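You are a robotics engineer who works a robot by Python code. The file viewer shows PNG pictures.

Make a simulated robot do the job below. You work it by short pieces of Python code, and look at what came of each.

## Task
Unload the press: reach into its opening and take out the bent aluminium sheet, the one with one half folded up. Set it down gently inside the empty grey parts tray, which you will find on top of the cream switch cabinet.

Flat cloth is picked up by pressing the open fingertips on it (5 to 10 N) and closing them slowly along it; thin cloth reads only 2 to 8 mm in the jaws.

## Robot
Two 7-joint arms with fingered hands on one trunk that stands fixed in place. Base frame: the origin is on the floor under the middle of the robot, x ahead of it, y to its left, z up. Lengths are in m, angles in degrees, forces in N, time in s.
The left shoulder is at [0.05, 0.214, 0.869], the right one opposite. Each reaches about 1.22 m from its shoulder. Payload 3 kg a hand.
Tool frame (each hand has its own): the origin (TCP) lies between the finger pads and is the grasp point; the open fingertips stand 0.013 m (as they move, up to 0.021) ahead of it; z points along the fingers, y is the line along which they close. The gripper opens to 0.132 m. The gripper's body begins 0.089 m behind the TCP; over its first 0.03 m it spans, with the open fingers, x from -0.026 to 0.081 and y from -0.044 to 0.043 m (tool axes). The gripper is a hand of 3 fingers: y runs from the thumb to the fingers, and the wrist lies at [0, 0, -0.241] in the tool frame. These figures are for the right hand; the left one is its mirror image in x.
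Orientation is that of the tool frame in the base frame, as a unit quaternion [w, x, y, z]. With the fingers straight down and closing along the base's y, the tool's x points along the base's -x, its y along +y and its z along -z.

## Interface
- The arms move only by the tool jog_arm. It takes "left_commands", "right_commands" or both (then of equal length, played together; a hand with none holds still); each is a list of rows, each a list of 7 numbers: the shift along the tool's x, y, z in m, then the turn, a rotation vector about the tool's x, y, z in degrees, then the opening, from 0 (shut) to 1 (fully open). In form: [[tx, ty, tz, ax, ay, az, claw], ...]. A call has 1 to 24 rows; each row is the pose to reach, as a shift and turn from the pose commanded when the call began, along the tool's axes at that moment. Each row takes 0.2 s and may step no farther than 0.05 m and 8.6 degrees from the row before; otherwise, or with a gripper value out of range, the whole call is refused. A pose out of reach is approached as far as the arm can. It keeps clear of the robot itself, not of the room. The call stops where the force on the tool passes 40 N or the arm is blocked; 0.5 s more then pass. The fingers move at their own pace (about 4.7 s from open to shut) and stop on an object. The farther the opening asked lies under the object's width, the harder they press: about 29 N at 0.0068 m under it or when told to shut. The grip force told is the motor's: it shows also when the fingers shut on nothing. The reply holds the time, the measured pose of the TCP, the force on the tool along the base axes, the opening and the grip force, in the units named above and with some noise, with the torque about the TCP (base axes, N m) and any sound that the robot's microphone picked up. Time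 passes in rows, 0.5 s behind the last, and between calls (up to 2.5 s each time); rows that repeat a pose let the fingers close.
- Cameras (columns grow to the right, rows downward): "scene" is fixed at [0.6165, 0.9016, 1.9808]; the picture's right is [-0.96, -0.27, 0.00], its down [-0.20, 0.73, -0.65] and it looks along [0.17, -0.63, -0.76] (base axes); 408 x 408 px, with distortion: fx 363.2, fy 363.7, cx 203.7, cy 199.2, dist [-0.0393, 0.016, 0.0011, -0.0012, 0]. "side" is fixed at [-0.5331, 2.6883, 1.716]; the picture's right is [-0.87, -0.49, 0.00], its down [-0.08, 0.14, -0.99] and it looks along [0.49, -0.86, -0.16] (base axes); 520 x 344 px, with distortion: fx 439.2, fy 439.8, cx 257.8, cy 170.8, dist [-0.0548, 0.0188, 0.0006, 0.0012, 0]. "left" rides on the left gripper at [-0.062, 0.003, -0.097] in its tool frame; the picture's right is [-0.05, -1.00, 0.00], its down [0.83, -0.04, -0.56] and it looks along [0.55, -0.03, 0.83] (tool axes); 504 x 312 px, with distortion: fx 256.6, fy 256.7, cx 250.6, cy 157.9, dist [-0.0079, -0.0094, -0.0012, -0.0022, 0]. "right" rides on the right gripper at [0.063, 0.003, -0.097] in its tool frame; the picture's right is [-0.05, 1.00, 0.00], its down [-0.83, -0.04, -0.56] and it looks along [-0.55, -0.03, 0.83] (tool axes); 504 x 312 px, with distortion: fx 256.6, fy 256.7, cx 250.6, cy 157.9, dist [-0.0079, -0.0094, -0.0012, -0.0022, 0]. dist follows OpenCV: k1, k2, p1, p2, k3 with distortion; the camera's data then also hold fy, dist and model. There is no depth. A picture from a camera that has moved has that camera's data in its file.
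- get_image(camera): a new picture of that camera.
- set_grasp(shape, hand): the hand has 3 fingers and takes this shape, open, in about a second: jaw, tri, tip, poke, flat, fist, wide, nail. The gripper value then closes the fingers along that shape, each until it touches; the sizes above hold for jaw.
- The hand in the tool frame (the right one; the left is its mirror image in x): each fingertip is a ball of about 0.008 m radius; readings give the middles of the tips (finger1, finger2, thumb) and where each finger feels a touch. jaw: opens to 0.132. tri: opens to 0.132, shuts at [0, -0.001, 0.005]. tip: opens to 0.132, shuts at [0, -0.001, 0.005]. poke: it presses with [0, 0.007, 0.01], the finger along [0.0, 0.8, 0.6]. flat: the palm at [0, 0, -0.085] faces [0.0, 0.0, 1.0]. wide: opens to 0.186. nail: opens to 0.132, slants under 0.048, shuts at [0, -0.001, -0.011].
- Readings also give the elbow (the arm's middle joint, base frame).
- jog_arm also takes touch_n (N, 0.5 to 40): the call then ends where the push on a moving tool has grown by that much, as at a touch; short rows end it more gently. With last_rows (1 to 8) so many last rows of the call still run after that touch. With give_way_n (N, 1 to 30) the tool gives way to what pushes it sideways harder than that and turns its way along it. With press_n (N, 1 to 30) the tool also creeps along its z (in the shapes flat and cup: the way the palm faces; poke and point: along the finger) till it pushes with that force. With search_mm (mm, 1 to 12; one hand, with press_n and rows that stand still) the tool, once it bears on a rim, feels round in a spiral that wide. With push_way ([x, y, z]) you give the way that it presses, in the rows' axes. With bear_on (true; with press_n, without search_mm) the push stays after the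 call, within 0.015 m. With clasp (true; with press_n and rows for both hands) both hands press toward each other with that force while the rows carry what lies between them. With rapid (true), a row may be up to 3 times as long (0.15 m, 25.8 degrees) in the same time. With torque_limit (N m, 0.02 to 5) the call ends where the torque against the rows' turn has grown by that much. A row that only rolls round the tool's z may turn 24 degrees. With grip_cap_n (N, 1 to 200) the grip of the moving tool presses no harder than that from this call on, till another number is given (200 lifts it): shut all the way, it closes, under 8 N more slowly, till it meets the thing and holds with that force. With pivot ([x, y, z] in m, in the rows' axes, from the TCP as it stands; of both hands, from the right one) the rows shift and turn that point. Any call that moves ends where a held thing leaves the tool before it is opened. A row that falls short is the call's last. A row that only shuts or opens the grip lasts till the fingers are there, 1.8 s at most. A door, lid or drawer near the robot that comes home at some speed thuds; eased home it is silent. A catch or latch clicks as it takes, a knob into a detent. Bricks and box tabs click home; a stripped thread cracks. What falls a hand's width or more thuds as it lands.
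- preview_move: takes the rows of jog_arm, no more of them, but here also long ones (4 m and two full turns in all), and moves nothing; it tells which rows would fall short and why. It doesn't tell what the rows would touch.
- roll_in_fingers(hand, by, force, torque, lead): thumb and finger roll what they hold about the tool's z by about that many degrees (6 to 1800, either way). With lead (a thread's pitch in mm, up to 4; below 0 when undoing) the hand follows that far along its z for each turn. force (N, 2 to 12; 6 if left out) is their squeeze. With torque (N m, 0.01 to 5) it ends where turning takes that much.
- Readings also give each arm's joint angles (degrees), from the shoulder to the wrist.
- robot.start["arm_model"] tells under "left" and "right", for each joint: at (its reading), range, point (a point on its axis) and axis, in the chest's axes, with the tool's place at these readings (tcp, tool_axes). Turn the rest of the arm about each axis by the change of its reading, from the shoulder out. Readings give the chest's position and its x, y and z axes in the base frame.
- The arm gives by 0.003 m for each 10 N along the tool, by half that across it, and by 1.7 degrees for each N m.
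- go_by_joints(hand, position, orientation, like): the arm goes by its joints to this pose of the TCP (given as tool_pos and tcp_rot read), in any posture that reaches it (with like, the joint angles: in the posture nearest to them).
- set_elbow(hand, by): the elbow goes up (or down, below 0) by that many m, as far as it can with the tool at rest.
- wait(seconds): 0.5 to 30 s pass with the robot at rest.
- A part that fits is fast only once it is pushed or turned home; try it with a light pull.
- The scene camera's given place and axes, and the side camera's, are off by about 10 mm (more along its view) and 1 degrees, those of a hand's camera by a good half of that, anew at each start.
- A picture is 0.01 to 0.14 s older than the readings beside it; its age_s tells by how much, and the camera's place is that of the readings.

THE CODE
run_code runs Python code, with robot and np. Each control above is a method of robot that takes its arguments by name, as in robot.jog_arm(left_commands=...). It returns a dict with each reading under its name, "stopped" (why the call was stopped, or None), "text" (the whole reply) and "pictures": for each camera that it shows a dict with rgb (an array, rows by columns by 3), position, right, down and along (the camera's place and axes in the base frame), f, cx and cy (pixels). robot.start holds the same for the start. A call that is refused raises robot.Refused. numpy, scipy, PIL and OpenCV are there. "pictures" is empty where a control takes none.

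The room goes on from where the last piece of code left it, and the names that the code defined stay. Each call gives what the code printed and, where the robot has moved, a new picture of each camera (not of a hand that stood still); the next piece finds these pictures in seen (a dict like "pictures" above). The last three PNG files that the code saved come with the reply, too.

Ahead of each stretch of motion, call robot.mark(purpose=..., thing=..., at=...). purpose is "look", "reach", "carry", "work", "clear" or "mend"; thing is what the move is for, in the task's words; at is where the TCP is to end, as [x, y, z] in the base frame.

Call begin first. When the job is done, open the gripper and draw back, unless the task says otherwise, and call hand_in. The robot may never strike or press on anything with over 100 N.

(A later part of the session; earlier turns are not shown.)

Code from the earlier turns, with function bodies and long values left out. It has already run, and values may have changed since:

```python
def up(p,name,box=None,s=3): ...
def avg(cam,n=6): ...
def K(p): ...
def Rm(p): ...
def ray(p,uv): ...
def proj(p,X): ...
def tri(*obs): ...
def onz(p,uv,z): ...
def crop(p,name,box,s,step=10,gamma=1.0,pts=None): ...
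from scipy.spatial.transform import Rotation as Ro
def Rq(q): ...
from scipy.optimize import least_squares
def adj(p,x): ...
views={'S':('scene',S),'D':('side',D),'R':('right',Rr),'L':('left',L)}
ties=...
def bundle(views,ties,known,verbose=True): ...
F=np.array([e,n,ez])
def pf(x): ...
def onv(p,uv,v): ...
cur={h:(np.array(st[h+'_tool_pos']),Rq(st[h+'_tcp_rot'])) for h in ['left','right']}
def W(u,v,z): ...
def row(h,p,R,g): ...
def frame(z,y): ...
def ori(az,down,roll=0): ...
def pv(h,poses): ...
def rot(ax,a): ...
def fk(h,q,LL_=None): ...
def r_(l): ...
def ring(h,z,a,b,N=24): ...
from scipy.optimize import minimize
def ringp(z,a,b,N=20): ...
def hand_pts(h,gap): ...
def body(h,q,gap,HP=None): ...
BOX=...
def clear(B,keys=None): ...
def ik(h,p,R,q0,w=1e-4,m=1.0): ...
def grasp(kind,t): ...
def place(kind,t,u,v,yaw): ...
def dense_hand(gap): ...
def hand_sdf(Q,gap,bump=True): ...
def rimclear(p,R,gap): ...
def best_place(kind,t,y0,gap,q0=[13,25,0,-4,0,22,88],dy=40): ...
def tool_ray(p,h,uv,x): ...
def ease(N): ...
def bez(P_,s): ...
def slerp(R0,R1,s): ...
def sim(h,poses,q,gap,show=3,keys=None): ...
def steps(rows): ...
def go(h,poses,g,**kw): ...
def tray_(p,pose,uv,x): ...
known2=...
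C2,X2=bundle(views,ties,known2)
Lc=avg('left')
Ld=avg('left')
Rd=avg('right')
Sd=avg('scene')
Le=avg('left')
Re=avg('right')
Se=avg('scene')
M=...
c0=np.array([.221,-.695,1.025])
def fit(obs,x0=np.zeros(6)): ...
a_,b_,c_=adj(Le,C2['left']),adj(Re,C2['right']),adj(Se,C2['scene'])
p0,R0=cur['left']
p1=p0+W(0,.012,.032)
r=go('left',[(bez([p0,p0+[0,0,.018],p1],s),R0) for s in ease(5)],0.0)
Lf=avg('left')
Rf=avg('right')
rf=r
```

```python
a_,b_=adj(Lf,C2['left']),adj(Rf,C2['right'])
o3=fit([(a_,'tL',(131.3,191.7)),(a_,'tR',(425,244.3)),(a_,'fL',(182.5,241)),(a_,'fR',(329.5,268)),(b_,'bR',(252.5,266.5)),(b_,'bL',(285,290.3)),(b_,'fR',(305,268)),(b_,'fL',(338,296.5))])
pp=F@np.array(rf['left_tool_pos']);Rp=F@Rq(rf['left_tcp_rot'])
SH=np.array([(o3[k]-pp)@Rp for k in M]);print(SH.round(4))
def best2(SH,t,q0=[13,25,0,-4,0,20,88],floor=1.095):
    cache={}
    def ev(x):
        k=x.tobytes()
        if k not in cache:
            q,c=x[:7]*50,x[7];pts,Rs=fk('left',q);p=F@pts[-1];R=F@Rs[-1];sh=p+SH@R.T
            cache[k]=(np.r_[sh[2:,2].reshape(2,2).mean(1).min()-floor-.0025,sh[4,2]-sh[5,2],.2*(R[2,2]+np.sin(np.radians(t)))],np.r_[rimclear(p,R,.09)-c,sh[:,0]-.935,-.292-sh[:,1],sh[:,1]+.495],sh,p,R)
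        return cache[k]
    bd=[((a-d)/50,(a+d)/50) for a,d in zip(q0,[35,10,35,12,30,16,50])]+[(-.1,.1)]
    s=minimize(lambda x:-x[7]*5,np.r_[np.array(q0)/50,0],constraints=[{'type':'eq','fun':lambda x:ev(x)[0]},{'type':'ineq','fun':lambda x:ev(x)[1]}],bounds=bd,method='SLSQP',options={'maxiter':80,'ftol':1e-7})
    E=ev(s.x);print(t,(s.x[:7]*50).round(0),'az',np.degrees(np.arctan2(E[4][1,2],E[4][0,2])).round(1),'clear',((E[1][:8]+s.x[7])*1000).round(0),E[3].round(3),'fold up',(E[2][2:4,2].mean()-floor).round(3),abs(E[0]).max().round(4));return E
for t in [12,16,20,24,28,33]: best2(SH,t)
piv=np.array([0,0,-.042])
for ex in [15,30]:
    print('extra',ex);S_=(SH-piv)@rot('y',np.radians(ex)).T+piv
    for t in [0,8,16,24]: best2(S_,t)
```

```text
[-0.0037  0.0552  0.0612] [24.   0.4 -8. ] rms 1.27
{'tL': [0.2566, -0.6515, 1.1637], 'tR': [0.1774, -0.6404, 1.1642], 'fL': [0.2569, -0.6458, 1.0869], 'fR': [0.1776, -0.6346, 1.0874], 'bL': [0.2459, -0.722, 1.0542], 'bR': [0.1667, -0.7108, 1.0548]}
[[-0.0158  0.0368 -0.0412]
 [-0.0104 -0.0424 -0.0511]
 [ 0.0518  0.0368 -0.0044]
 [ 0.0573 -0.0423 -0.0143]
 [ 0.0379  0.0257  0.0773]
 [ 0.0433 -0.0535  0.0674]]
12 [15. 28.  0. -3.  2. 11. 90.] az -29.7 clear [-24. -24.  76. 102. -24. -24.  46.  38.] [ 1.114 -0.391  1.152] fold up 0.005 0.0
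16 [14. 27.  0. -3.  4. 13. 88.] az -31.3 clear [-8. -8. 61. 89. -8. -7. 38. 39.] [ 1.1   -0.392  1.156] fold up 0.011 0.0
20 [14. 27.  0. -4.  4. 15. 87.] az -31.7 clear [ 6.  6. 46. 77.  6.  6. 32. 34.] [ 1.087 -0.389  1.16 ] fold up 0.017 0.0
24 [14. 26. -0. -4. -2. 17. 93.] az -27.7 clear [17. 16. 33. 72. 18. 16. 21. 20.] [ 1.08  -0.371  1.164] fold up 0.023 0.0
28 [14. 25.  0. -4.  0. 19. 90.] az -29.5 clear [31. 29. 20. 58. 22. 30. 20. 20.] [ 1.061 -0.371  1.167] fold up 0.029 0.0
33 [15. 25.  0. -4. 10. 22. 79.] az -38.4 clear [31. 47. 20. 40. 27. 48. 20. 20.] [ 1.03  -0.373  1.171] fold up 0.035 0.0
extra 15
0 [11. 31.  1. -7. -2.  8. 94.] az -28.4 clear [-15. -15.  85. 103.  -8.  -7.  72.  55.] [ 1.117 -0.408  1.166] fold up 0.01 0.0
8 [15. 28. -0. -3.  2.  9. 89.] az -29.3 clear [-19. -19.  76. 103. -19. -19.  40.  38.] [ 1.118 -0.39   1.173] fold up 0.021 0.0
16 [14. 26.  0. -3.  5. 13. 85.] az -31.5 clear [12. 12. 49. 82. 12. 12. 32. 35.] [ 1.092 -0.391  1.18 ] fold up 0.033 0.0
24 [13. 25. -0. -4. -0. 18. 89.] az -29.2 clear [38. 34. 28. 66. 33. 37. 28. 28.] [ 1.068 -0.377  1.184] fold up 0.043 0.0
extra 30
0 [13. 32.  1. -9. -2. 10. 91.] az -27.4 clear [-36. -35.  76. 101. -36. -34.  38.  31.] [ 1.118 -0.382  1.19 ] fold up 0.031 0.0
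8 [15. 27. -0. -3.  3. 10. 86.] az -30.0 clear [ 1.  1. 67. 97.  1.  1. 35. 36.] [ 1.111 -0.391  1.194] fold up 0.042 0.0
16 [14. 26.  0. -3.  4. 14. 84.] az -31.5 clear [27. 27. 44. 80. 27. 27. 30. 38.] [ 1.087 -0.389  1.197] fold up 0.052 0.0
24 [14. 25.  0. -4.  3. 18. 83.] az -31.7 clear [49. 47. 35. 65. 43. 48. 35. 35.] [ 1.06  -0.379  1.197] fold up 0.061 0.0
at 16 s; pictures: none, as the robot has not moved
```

```python
def trap(N,k=4):
    v=np.minimum(1,np.minimum(np.arange(N)+.5,N-.5-np.arange(N))/k);return np.cumsum(v)/v.sum()
def arc(P_,S_):
    T=np.array([bez(P_,s) for s in np.linspace(0,1,400)]);d=np.r_[0,np.cumsum(np.linalg.norm(np.diff(T,axis=0),axis=1))]
    return [np.array([np.interp(s*d[-1],d,T[:,i]) for i in range(3)]) for s in S_]
p0,R0=cur['left']
pts_=arc([F@p0,[.21,-.30,1.17],[.35,-.33,1.33],[.86,-.30,1.34]],trap(24,3.5))
CP=[]
for p,s in zip(pts_,trap(24,3.5)):
    az=np.degrees(np.arctan2(p[1]-.1224,p[0]-.1825))-2.7*(1-s)
    CP.append((F.T@p,F.T@ori(az,33-11*s)))
qs=sim('left',CP,rf['left_joint angles'],.09,show=2)
print(steps([row('left',p,R,0) for p,R in CP]))
print([round(min(clear(np.c_[p+SH@R.T,np.zeros(6)]).values()),3) for p,R in CP])
Br=body('right',rf['right_joint angles'],.132)
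print([round(float((np.linalg.norm(B[:,None,:3]-Br[None,:,:3],axis=2)-B[:,None,3]-Br[None,:,3]).min()),3) for B in [body('left',q,.09) for q in qs]])
print(pv('left',CP)['text'])
```

```text
0 [ 0.221 -0.671  1.127] [-42.   8.  -1.  22.  24.   3.  65.] 0.0 ram 0.054
2 [ 0.221 -0.62   1.134] [-43.   6.   1.  25.  23.   2.  64.] 0.0 bed 0.088
4 [ 0.227 -0.533  1.153] [-43.   1.   2.  29.  22.   0.  63.] 0.0 bed 0.149
6 [ 0.249 -0.452  1.182] [-39.  -3.   2.  32.  23.   0.  63.] 0.0 col 0.152
8 [ 0.297 -0.388  1.219] [-32.  -7.   0.  33.  23.   2.  65.] 0.0 col 0.171
10 [ 0.369 -0.349  1.256] [-23.  -8.  -1.  32.  24.   4.  67.] 0.0 col 0.195
12 [ 0.451 -0.33   1.286] [-13.  -7.  -2.  30.  23.   6.  68.] 0.0 col 0.178
14 [ 0.537 -0.319  1.307] [-5. -5. -2. 28. 23.  6. 70.] 0.0 col 0.18
16 [ 0.625 -0.313  1.322] [ 2. -2. -3. 26. 22.  6. 72.] 0.0 col 0.182
18 [ 0.714 -0.308  1.332] [ 9.  1. -4. 23. 22.  7. 74.] 0.0 col 0.184
20 [ 0.803 -0.303  1.338] [15.  4. -5. 19. 20.  8. 78.] 0.0 tn 0.14
22 [ 0.854 -0.3    1.34 ] [19.  6. -5. 17. 19.  9. 81.] 0.0 tn 0.128
23 [ 0.86 -0.3   1.34] [20.  7. -5. 16. 19.  9. 81.] 0.0 tn 0.128
(np.float64(0.045), np.float64(4.8))
[0.028, 0.031, 0.036, 0.049, 0.084, 0.126, 0.168, 0.163, 0.159, 0.157, 0.162, 0.163, 0.157, 0.16, 0.162, 0.164, 0.166, 0.168, 0.148, 0.115, 0.091, 0.086, 0.087, 0.087]
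[0.132, 0.134, 0.133, 0.124, 0.116, 0.12, 0.137, 0.165, 0.204, 0.246, 0.29, 0.3, 0.3, 0.3, 0.297, 0.294, 0.293, 0.294, 0.296, 0.299, 0.3, 0.3, 0.3, 0.3]
every row is in reach
left fingertips at the last pose, as now bent (base frame): [[0.838, 0.378, 1.35], [0.828, 0.385, 1.328], [0.839, 0.34, 1.34]]
at 16 s; pictures: scene, side
```

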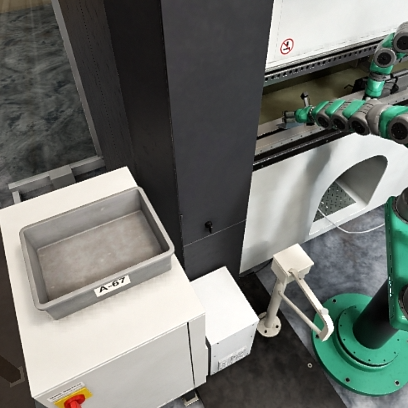

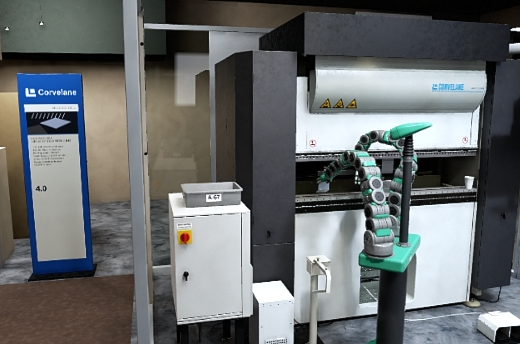

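```python
pts_=arc([F@p0,[.21,-.36,1.16],[.36,-.37,1.33],[.91,-.32,1.335]],trap(24,3.5))
CP=[]
for p,s in zip(pts_,trap(24,3.5)):
    az=np.degrees(np.arctan2(p[1]-.1224,p[0]-.1825))-2.7*(1-s)
    CP.append((F.T@p,F.T@ori(az,33-11*s)))
qs=sim('left',CP,rf['left_joint angles'],.09,show=4)
cl=[round(min(clear(np.c_[p+SH@R.T,np.zeros(6)],['col','col2','ram','tn','tf']).values()),3) for p,R in CP];print(cl,steps([row('left',p,R,0) for p,R in CP]))
assert min(cl)>.06
robot.mark(purpose='carry',thing='bent aluminium sheet',at=CP[-1][0].tolist())
r=go('left',CP,0.0)
Lg=avg('left');Sg=avg('scene');Dg=avg('side');rg=r
pg_,Rg_=np.array(r['left_tool_pos']),Rq(r['left_tcp_rot'])
tipsg=pg_+np.array(r['left_fingertips'])@Rg_.T
rimp=np.array([[u,v,1.188] for u in np.linspace(.9,1.26,13) for v in(-.259,-.525)]+[[u,v,1.188] for v in np.linspace(-.259,-.525,10) for u in(.9,1.26)])@F
crop(adj(Lg,C2['left']),'a.png',(0,0,504,312),3,step=20,gamma=.8,pts=np.vstack([rimp,pg_+SH@Rg_.T]))
crop(adj(Sg,C2['scene']),'b.png',(0,130,260,330),5,step=20,gamma=.8,pts=np.vstack([rimp,tipsg,pg_+SH@Rg_.T]))
crop(adj(Dg,C2['side']),'c.png',(160,130,300,230),9,gamma=.7,pts=np.vstack([tipsg,pg_+SH@Rg_.T]))
```

```text
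0 [ 0.221 -0.671  1.127] [-42.   8.  -1.  22.  24.   3.  65.] 0.0 ram 0.054
4 [ 0.233 -0.533  1.157] [-42.   1.   2.  29.  22.   0.  63.] 0.0 col 0.144
8 [ 0.332 -0.409  1.231] [-29.  -5.  -0.  31.  23.   3.  66.] 0.0 col 0.139
12 [ 0.496 -0.362  1.289] [-11.  -4.  -2.  28.  23.   6.  69.] 0.0 col 0.141
16 [ 0.673 -0.341  1.321] [ 4.  0. -3. 23. 22.  7. 73.] 0.0 col 0.153
20 [ 0.852 -0.325  1.334] [18.  7. -5. 16. 18.  9. 82.] 0.0 tn 0.122
23 [ 0.91  -0.32   1.335] [21. 10. -6. 13. 13. 10. 86.] 0.0 tf 0.122
[0.128, 0.131, 0.141, 0.164, 0.177, 0.164, 0.147, 0.131, 0.12, 0.119, 0.127, 0.118, 0.122, 0.126, 0.13, 0.134, 0.137, 0.141, 0.107, 0.084, 0.08, 0.08, 0.08, 0.081] (np.float64(0.045), np.float64(4.6))
time: 21.5
left_tool_pos: [0.8837, 0.3847, 1.3338]
left_tcp_rot: [0.556, -0.083, 0.825, 0.057]
left_wrist_force: [0.5, -0.6, -0.3]
left_moment: [-0.03, -0.02, 0.01]
left_finger_gap: 0.0336
left_finger_force: 14.7
left_shape: jaw
left_fingertips: [[-0.0114, 0.0119, 0.0037], [0.0121, 0.0195, 0.0016], [0.0004, -0.026, 0.0018]]
left_touch: [[-0.0106, 0.036, -0.0392], [0.0124, 0.0368, -0.0319], [-0.0011, -0.042, -0.0468]]
left_joint angles: [23.7, 9.9, -7.3, 12.4, 17.1, 10.6, 85.4]
left_elbow: [0.3857, 0.2748, 1.4167]
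right_tool_pos: [0.3445, -0.3924, 1.1594]
right_tcp_rot: [0.001, 0.001, 1.0, 0.001]
right_wrist_force: [0.0, 0.0, -0.1]
right_moment: [0.01, -0.02, -0.01]
right_finger_gap: 0.132
right_finger_force: 0.0
right_shape: jaw
right_fingertips: [[0.0119, 0.0745, 0.0047], [-0.0121, 0.0738, 0.0052], [0.0005, -0.0748, 0.0042]]
right_joint angles: [12.6, -3.4, 13.0, 23.2, -25.7, 32.6, -101.4]
right_elbow: [0.1005, -0.3404, 1.4809]
left joints allow a turn about the tool's z of: [270.0, -80.0]
chest position: [-0.0024, -0.0003, 0.9537]
chest axes: [[1.0, 0.0, 0.0], [0.0, 1.0, 0.0], [0.0, 0.0, 1.0]]
pf [ 0.9087 -0.3213  1.3338] err [-0.0013 -0.0013 -0.0012] [0.09 0.03 0.14]
at 21 s; pictures: scene, left, side, a.png, b.png, c.png
```

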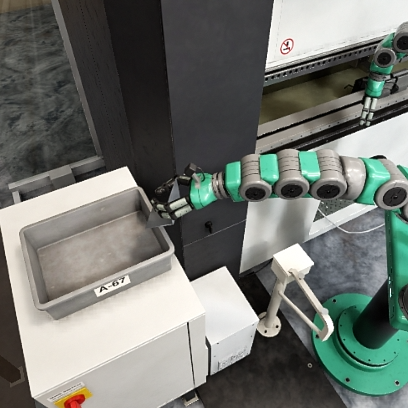

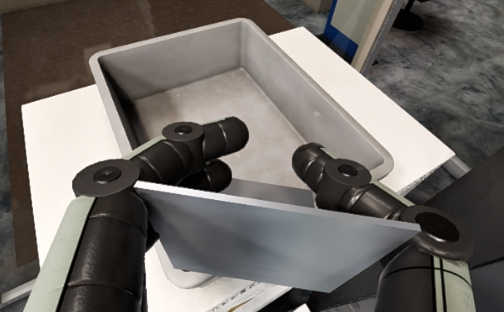

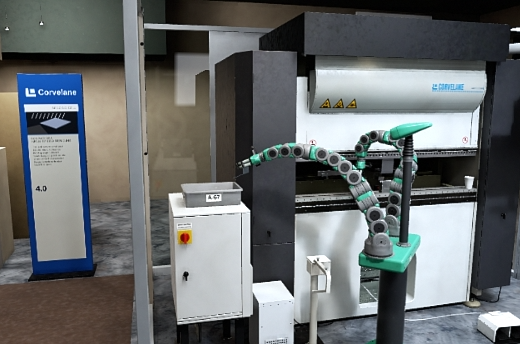

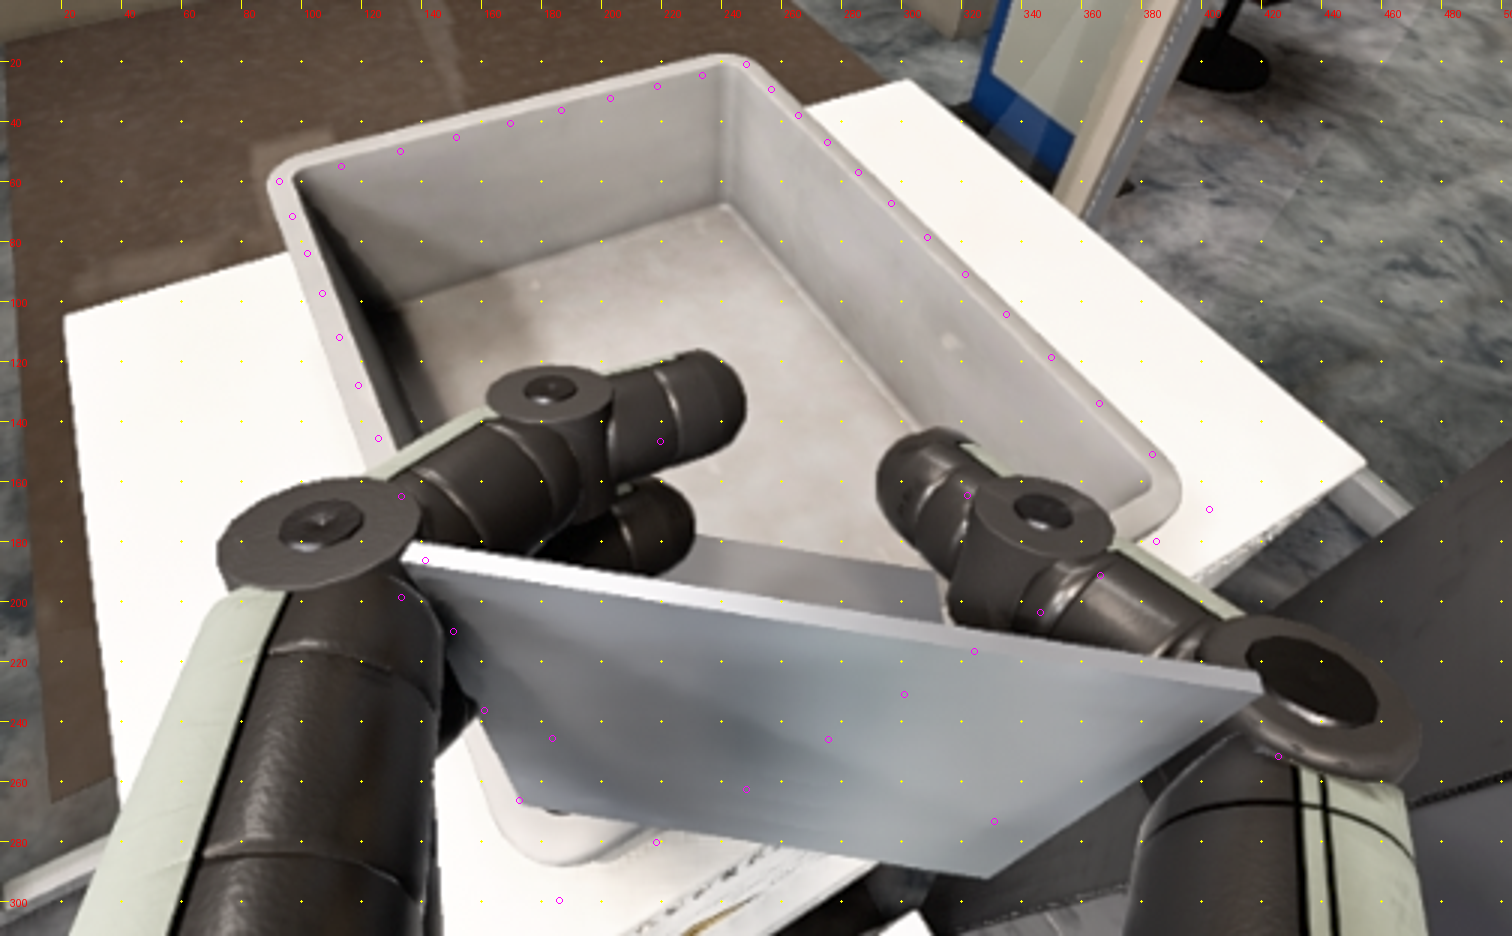

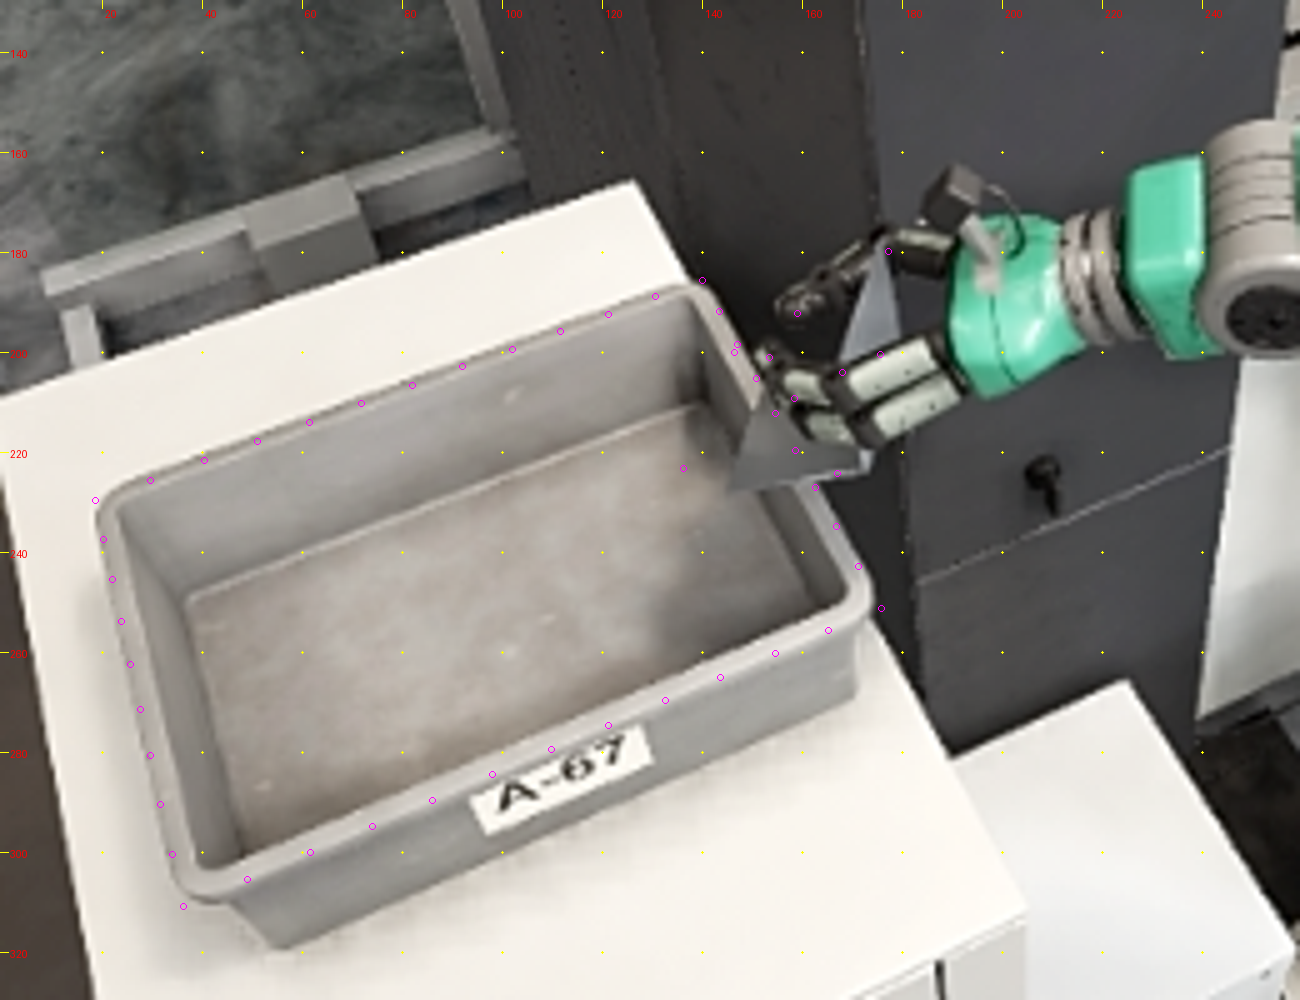

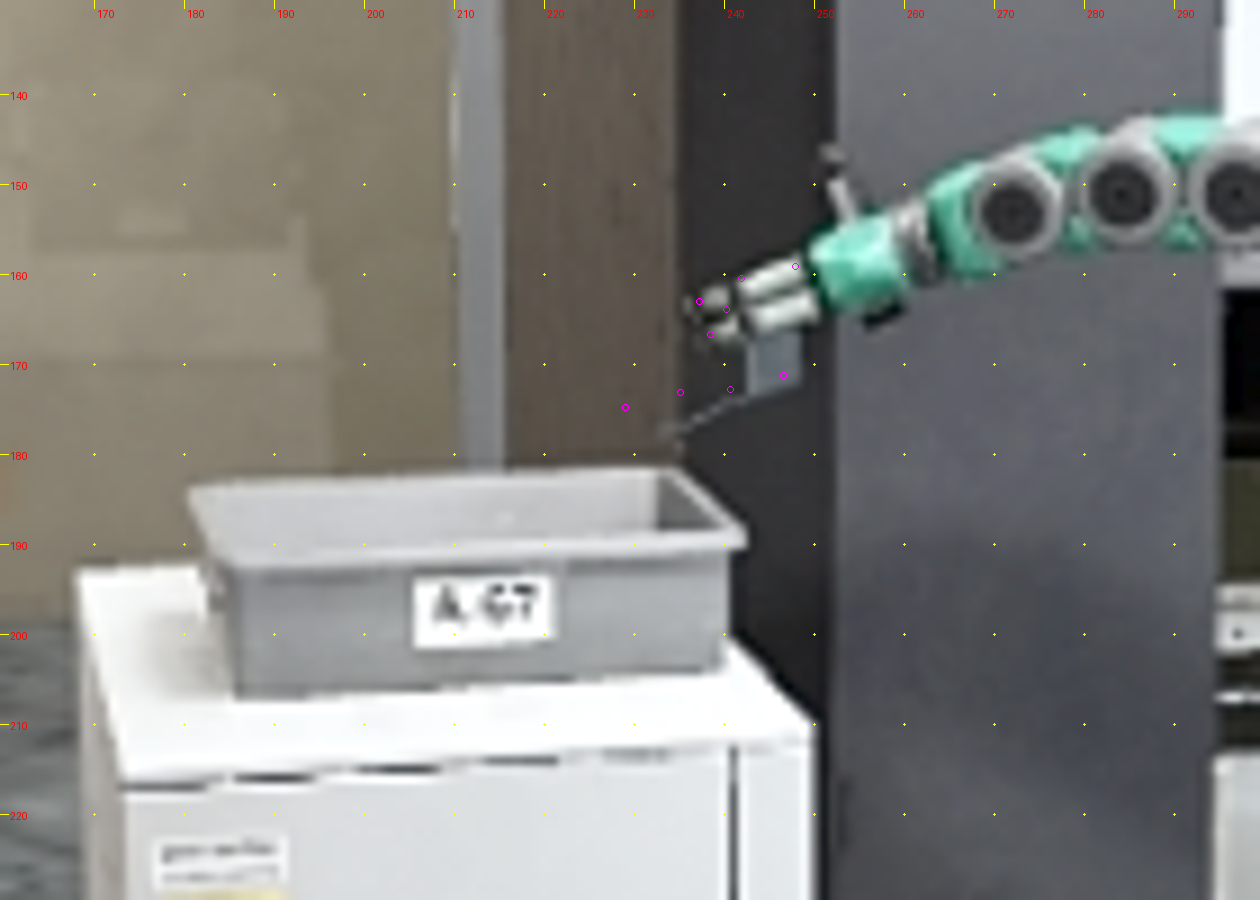

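```python
views.update({'Lg':('left',Lg),'Lc':('left',Lc),'Sg':('scene',Sg),'Dg':('side',Dg)})
ties['cabFL']['Lg']=(20.5,104.7);ties['cabBR']={'S':(126.3,165.7),'Lg':(455,153)};ties['cabBL']={'Lg':(302,25.7),'D':(167.7,193)}
ties['flBL']={'S':(37,249),'Lg':(241,67.5)};ties['spot']={'S':(102.3,208.3),'Lg':(315.7,113),'D':(215.5,187)};ties['spot2']={'S':(52.3,286.5),'Lg':(177.7,94.5)}
ties['topL']['Lc']=(106.5,200.5);ties['topR']['Lc']=(398,213.5);ties['backL']['Lc']=(196,70);ties['backR']['Lc']=(310.3,76.3)
known3=known2+[(tipsg[0],{'Dg':(237.3,163.3)}),(tipsg[2],{'Sg':(158.5,190.8)})]
C3,X3=bundle(views,ties,known3)
for k in ['topL','topR','foldL','foldR','backL','backR','cabFL','cabFR','cabBR','cabBL','trayFL','trayFR','flBL','spot','spot2']: print(k,pf(X3[k]))
a_,b_,c_=adj(Lg,C3['left']),adj(Sg,C3['scene']),adj(Dg,C3['side'])
for z in [1.185,1.19,1.195]:
    print(z,'front inner',pf(onz(a_,(130,143),z)),pf(onz(b_,(120,270.5),z)),'back outer',pf(onz(a_,(360,122),z)),pf(onz(b_,(100,198),z)),pf(onz(c_,(220,181.7),z)))
    print('   near inner',pf(onz(a_,(372,169),z)),pf(onz(b_,(160,228),z)),'near outer',pf(onz(a_,(208,279),z)),pf(onz(b_,(164,227),z)),'far outer',pf(onz(a_,(170,33),z)),pf(onz(b_,(26,270),z)))
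```

```text
rms 0.7146879830175674 2.689142549777207
scene [  0.5  -6.3 -18.4] [-0.26  0.64  0.01]
side [-0.2  0.5  2. ] [-0.11 -0.32 -0.29]
right [-0.6  4.7  4. ] [0.8  0.41 0.07]
left [-2.6 -3.5  1.1] [-0.41  0.21  0.61]
topL [ 0.2617 -0.6674  1.0999]
topR [ 0.1814 -0.6681  1.0989]
foldL [ 0.2611 -0.6939  1.0269]
foldR [ 0.1817 -0.6939  1.0274]
backL [ 0.2624 -0.7784  1.0272]
backR [ 0.1822 -0.7789  1.0275]
cabFL [ 1.3343 -0.1101  1.0956]
cabFR [ 0.8916 -0.1114  1.0932]
cabBR [ 0.8951 -0.7183  1.1019]
cabBL [ 1.3365 -0.7229  1.0973]
trayFL [ 1.2447 -0.2663  1.0957]
trayFR [ 0.9205 -0.266   1.0995]
flBL [ 1.2454 -0.5004  1.1063]
spot [ 1.0322 -0.5046  1.1693]
spot2 [ 1.2313 -0.3608  1.102 ]
1.185 front inner [ 1.0836 -0.2625  1.185 ] [ 1.0517 -0.2711  1.185 ] back outer [ 0.9816 -0.5346  1.185 ] [ 1.0265 -0.5339  1.185 ] [ 0.9894 -0.5845  1.185 ]
   near inner [ 0.9197 -0.4949  1.185 ] [ 0.9094 -0.3483  1.185 ] near outer [ 0.9052 -0.2812  1.185 ] [ 0.8982 -0.3463  1.185 ] far outer [ 1.286  -0.3836  1.185 ] [ 1.2674 -0.3831  1.185 ]
1.19 front inner [ 1.0789 -0.263   1.19  ] [ 1.0518 -0.2679  1.19  ] back outer [ 0.979  -0.5294  1.19  ] [ 1.0267 -0.5292  1.19  ] [ 0.9937 -0.557   1.19  ]
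   near inner [ 0.9184 -0.4905  1.19  ] [ 0.9103 -0.3446  1.19  ] near outer [ 0.9044 -0.2812  1.19  ] [ 0.8991 -0.3427  1.19  ] far outer [ 1.2772 -0.3815  1.19  ] [ 1.2661 -0.3792  1.19  ]
1.195 front inner [ 1.0743 -0.2633  1.195 ] [ 1.0519 -0.2647  1.195 ] back outer [ 0.9766 -0.5243  1.195 ] [ 1.027  -0.5244  1.195 ] [ 0.9979 -0.5296  1.195 ]
   near inner [ 0.9172 -0.4862  1.195 ] [ 0.9114 -0.341   1.195 ] near outer [ 0.9034 -0.2813  1.195 ] [ 0.9002 -0.339   1.195 ] far outer [ 1.2684 -0.3795  1.195 ] [ 1.2649 -0.3754  1.195 ]
at 21 s; pictures: none, as the robot has not moved
```

```python
M={'tL':[.261,-.6678,1.0994],'tR':[.181,-.6678,1.0994],'fL':[.261,-.694,1.0265],'fR':[.181,-.694,1.0265],'bL':[.261,-.7786,1.0275],'bR':[.181,-.7786,1.0275]}
o4=fit([(a_,'tL',(133.5,185.7)),(a_,'tR',(420.5,230.3)),(a_,'fL',(173.5,267.3)),(a_,'fR',(329,292.3)),(a_,'bR',(311,190)),(b_,'bL',(144.7,228)),(b_,'fL',(173,224)),(b_,'tR',(176,178.5))],np.array([.7,.38,.25,.4,0,1.0]))
pp=F@pg_;Rp=F@Rg_
SH=np.array([(o4[k]-pp)@Rp for k in M]);print(SH.round(4))
zr=1.196
RIMn=np.array([[.916,v,zr] for v in np.arange(-.45,-.266,.002)]+[[.902,v,zr] for v in np.arange(-.45,-.26,.002)])
RIMf=np.array([[u,-.266,zr] for u in np.arange(.916,1.1,.002)]+[[u,-.253,zr] for u in np.arange(.908,1.1,.002)])
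BOX.update({'cab':(.89,1.335,-.72,-.11,0,1.102),'tn':(.902,.916,-.525,-.253,1.1,1.196),'tf':(.902,1.266,-.266,-.253,1.1,1.196),'tb':(.902,1.266,-.525,-.508,1.1,1.196),'tl':(1.25,1.266,-.525,-.253,1.1,1.196)})
for ex in [8,0,-10,-20,-30,-37]:
    print('extra',ex);S_=(SH-piv)@rot('y',np.radians(ex)).T+piv
    for t in [12,16,20,26,32]:
        if 37+ex-33+t>=-2 and t>=12-ex*.3 and t<=22-ex*.4:
            E=best2(S_,t,floor=1.102);print('      far edge',E[2][4:].mean(0).round(3),'pivot',(E[3]+E[4]@piv).round(3))
```

```text
[0.6537 0.3939 0.2607] [24.6 -1.6 52.6] rms 0.48
{'tL': [0.9026, -0.2749, 1.3658], 'tR': [0.854, -0.3384, 1.3635], 'fL': [0.8988, -0.2692, 1.2887], 'fR': [0.8502, -0.3327, 1.2864], 'bL': [0.9608, -0.3154, 1.2544], 'bR': [0.9122, -0.3789, 1.2521]}
[[-0.0186  0.0365 -0.0392]
 [-0.0135 -0.043  -0.0461]
 [ 0.0553  0.0393 -0.0161]
 [ 0.0604 -0.0403 -0.023 ]
 [ 0.0581  0.0321  0.0682]
 [ 0.0632 -0.0474  0.0613]]
extra 8
12 [15. 27.  0. -3.  5. 12. 87.] az -30.9 clear [ 2.  2. 59. 89.  2.  2. 35. 36.] [ 1.105 -0.384  1.189] fold up 0.034 0.0
      far edge [ 1.133 -0.413  1.105] pivot [ 1.07  -0.363  1.198]
16 [ 10.  28.  -0.  -6. -11.  16. 101.] az -25.5 clear [10. 10. 17. 57. 47. 48. 75. 72.] [ 1.07  -0.414  1.192] fold up 0.039 0.0
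      far edge [ 1.095 -0.437  1.105] pivot [ 1.034 -0.397  1.203]
extra 0
12 [15. 27.  0. -3.  4. 11. 89.] az -30.3 clear [-9. -9. 65. 93. -9. -9. 38. 38.] [ 1.11  -0.384  1.177] fold up 0.022 0.0
      far edge [ 1.148 -0.418  1.105] pivot [ 1.074 -0.363  1.186]
16 [15. 26.  0. -3.  5. 13. 88.] az -31.0 clear [ 6.  6. 51. 83.  6.  6. 33. 34.] [ 1.097 -0.382  1.18 ] fold up 0.028 0.0
      far edge [ 1.131 -0.414  1.105] pivot [ 1.063 -0.361  1.192]
20 [15. 26.  0. -4.  2. 16. 90.] az -29.8 clear [17. 17. 37. 75. 18. 17. 26. 28.] [ 1.086 -0.374  1.183] fold up 0.034 0.0
      far edge [ 1.116 -0.402  1.104] pivot [ 1.052 -0.354  1.198]
extra -10
16 [15. 27.  0. -3.  4. 13. 89.] az -30.7 clear [-8. -8. 60. 88. -8. -8. 37. 37.] [ 1.103 -0.382  1.164] fold up 0.014 0.0
      far edge [ 1.149 -0.421  1.105] pivot [ 1.068 -0.362  1.176]
20 [ 10.  26.  -0.  -3. -10.  15. 103.] az -25.9 clear [-0. -0. 21. 55. 39. 40. 74. 70.] [ 1.069 -0.411  1.168] fold up 0.02 0.0
      far edge [ 1.115 -0.444  1.104] pivot [ 1.034 -0.394  1.182]
26 [15. 25.  0. -4.  5. 18. 87.] az -32.8 clear [26. 21. 21. 58. 23. 23. 21. 26.] [ 1.065 -0.374  1.174] fold up 0.028 0.0
      far edge [ 1.101 -0.408  1.105] pivot [ 1.034 -0.353  1.192]
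extra -20
20 [15. 27.  0. -4.  3. 15. 91.] az -30.4 clear [-9. -9. 56. 84. -9. -9. 37. 34.] [ 1.097 -0.378  1.15 ] fold up 0.005 0.0
      far edge [ 1.15  -0.42   1.105] pivot [ 1.063 -0.358  1.165]
26 [14. 26. -0. -4. -3. 18. 96.] az -26.5 clear [ 8.  8. 32. 71.  9.  8. 22. 20.] [ 1.081 -0.359  1.157] fold up 0.014 0.0
      far edge [ 1.133 -0.394  1.105] pivot [ 1.047 -0.342  1.176]
extra -30
26 [15. 26.  0. -4.  3. 17. 92.] az -30.4 clear [-3. -3. 41. 72. -3. -3. 29. 30.] [ 1.081 -0.371  1.142] fold up 0.003 0.0
      far edge [ 1.14  -0.415  1.108] pivot [ 1.048 -0.352  1.16 ]
32 [12. 25.  1. -3. -2. 20. 95.] az -27.5 clear [13. 13. 13. 52. 13. 14. 21. 21.] [ 1.058 -0.359  1.146] fold up 0.008 0.0
      far edge [ 1.116 -0.397  1.104] pivot [ 1.026 -0.342  1.168]
extra -37
32 [15. 26. -0. -4.  1. 20. 94.] az -28.7 clear [ 5.  3. 26. 61.  3.  3. 14. 14.] [ 1.066 -0.352  1.138] fold up 0.002 0.0
      far edge [ 1.13  -0.394  1.109] pivot [ 1.035 -0.335  1.16 ]
at 21 s; pictures: none, as the robot has not moved
```

```python
def lev(az,t,S_):
    from scipy.optimize import brentq
    ro=brentq(lambda a:(ori(az,t,a)@(S_[4]-S_[5]))[2],-20,20);return ori(az,t,ro),ro
R1p,ro=lev(-29.5,20,SH);print(ro)
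p0,R0=cur['left'];p1p=np.array([1.078,-.371,1.207])
S_=trap(14,4)
DP=[(F.T@p,slerp(R0,F.T@R1p,s)) for p,s in zip(arc([F@p0,[1.05,-.362,1.32],p1p],S_),S_)]
qs=sim('left',DP,rg['left_joint angles'],.09,show=2)
S8=(SH-piv)@rot('y',np.radians(8)).T+piv
print([round(min(clear(np.c_[p+S8@R.T,np.zeros(6)]).values()),3) for p,R in DP])
print(pv('left',DP+[(W(1.084,-.374,1.185),F.T@R1p)])['text'])
print(pv('left',DP+[(W(1.09,-.377,1.185),F.T@R1p)])['text'])
print(rimclear(p1p,R1p,.09))
```

```text
-1.8666485508508555
0 [ 0.913 -0.321  1.335] [24. 10. -7. 12. 17. 11. 86.] 0.0 tf 0.116
2 [ 0.935 -0.328  1.331] [24. 12. -7. 10. 14. 11. 88.] 0.0 tf 0.113
4 [ 0.975 -0.34   1.32 ] [24. 15. -6.  7.  9. 13. 91.] 0.0 tf 0.104
6 [ 1.016 -0.352  1.3  ] [21. 18. -4.  3.  4. 15. 92.] 0.0 tf 0.089
8 [ 1.049 -0.362  1.269] [14. 23.  0. -4.  1. 18. 90.] 0.0004 tf 0.068
10 [ 1.07  -0.368  1.232] [14. 25.  0. -4.  1. 17. 90.] 0.0025 tf 0.042
12 [ 1.077 -0.371  1.21 ] [14. 25.  0. -4.  1. 16. 91.] 0.0005 tf 0.032
13 [ 1.078 -0.371  1.207] [14. 25.  0. -4.  1. 16. 91.] 0.0002 tf 0.031
[0.048, 0.047, 0.046, 0.051, 0.062, 0.071, 0.065, 0.057, 0.049, 0.046, 0.04, 0.027, 0.018, 0.015]
left hand would fall short: row 10, 11 (row 10: the arm can't take that pose from this posture; short by 0.01 m and 0.0 degrees; another posture of the arm reaches the last pose)
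left fingertips at the last pose, as now bent (base frame): [[1.051, 0.478, 1.195], [1.041, 0.482, 1.173], [1.056, 0.44, 1.185]]
left hand would fall short: row 10, 11, 15 (row 10: the arm can't take that pose from this posture; short by 0.01 m and 0.0 degrees; no clear posture reaches the last pose from here; it does with the tool turned by [6.0, -9.0, 10.0] degrees about the base axes)
left fingertips at the last pose, as now bent (base frame): [[1.058, 0.48, 1.195], [1.047, 0.484, 1.173], [1.062, 0.441, 1.185]]
[0.04022924 0.03676625 0.0359049  0.07559746 0.0368817  0.03849233 0.03182244 0.03156346]
at 21 s; pictures: scene, side
```

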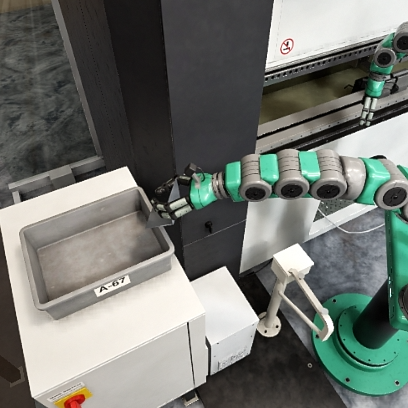

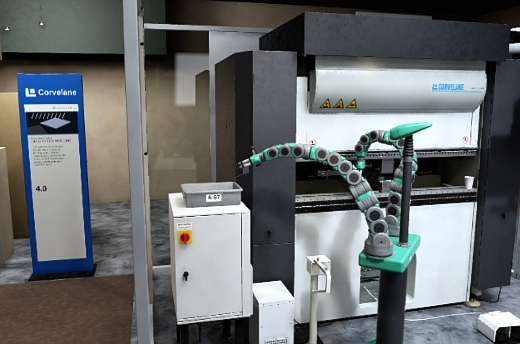

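```python
p1p=np.array([1.075,-.370,1.205])
DP=[(F.T@p,slerp(R0,F.T@R1p,s)) for p,s in zip(arc([F@p0,[1.025,-.354,1.315],p1p],S_),S_)]
tx=pv('left',DP)['text'];print(tx);assert tx.startswith('every')
print([round(min(clear(np.c_[p+S8@R.T,np.zeros(6)]).values()),3) for p,R in DP])
robot.mark(purpose='carry',thing='bent aluminium sheet',at=DP[-1][0].tolist())
r=go('left',DP,0.0)
rimp=np.array([[u,v,1.196] for u in np.linspace(.916,1.25,13) for v in(-.266,-.51)]+[[u,v,1.196] for v in np.linspace(-.266,-.51,10) for u in(.916,1.25)])@F
def look(r,SH):
    a,b,c=adj(avg('left'),C3['left']),adj(avg('scene'),C3['scene']),adj(avg('side'),C3['side'])
    p,R=np.array(r['left_tool_pos']),Rq(r['left_tcp_rot'])
    crop(a,'a.png',(0,0,504,312),3,step=20,gamma=.8,pts=p+SH@R.T)
    crop(b,'b.png',(50,180,210,310),8,step=10,gamma=.8,pts=np.vstack([p+SH@R.T]))
    crop(c,'c.png',(175,150,275,220),12,gamma=.7)
    return a,b,c,F@p,F@R
a_,b_,c_,pp,Rp=look(r,SH);rh=r
```

```text
every row is in reach
left fingertips at the last pose, as now bent (base frame): [[1.042, 0.475, 1.215], [1.031, 0.479, 1.193], [1.046, 0.436, 1.205]]
[0.048, 0.046, 0.044, 0.047, 0.057, 0.063, 0.057, 0.049, 0.043, 0.043, 0.036, 0.023, 0.016, 0.013]
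time: 24.5
left_tool_pos: [1.0373, 0.4608, 1.206]
left_tcp_rot: [0.572, -0.112, 0.81, 0.058]
left_wrist_force: [0.0, 0.3, -1.0]
left_moment: [0.04, -0.01, 0.0]
left_finger_gap: 0.0333
left_finger_force: 15.2
left_shape: jaw
left_fingertips: [[-0.0121, 0.0104, 0.0026], [0.012, 0.0186, 0.0023], [0.0007, -0.0243, 0.0008]]
left_touch: [[-0.0103, 0.037, -0.04], [0.0115, 0.037, -0.0354], [-0.0017, -0.0421, -0.0463]]
left_joint angles: [23.8, 24.1, -6.1, -1.7, -0.2, 14.7, 96.3]
left_elbow: [0.5437, 0.3532, 1.2249]
right_tool_pos: [0.3445, -0.3925, 1.1593]
right_tcp_rot: [0.001, 0.001, 1.0, 0.001]
right_wrist_force: [0.3, -0.4, 0.0]
right_moment: [-0.01, 0.0, 0.0]
right_finger_gap: 0.132
right_finger_force: 0.0
right_shape: jaw
right_fingertips: [[0.0119, 0.0745, 0.0047], [-0.0121, 0.0738, 0.0052], [0.0005, -0.0748, 0.0042]]
right_joint angles: [12.6, -3.4, 13.0, 23.2, -25.7, 32.6, -101.4]
right_elbow: [0.1005, -0.3404, 1.4809]
left joints allow a turn about the tool's z of: [260.0, -80.0]
chest position: [-0.0024, -0.0003, 0.9537]
chest axes: [[1.0, -0.0001, 0.0], [0.0001, 1.0, 0.0], [0.0, 0.0, 1.0]]
pf [ 1.0729 -0.3704  1.206 ] err [-0.0021 -0.0004  0.001 ] [-0.14 -0.23 -0.27]
at 25 s; pictures: scene, left, side, a.png, b.png, c.png
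```

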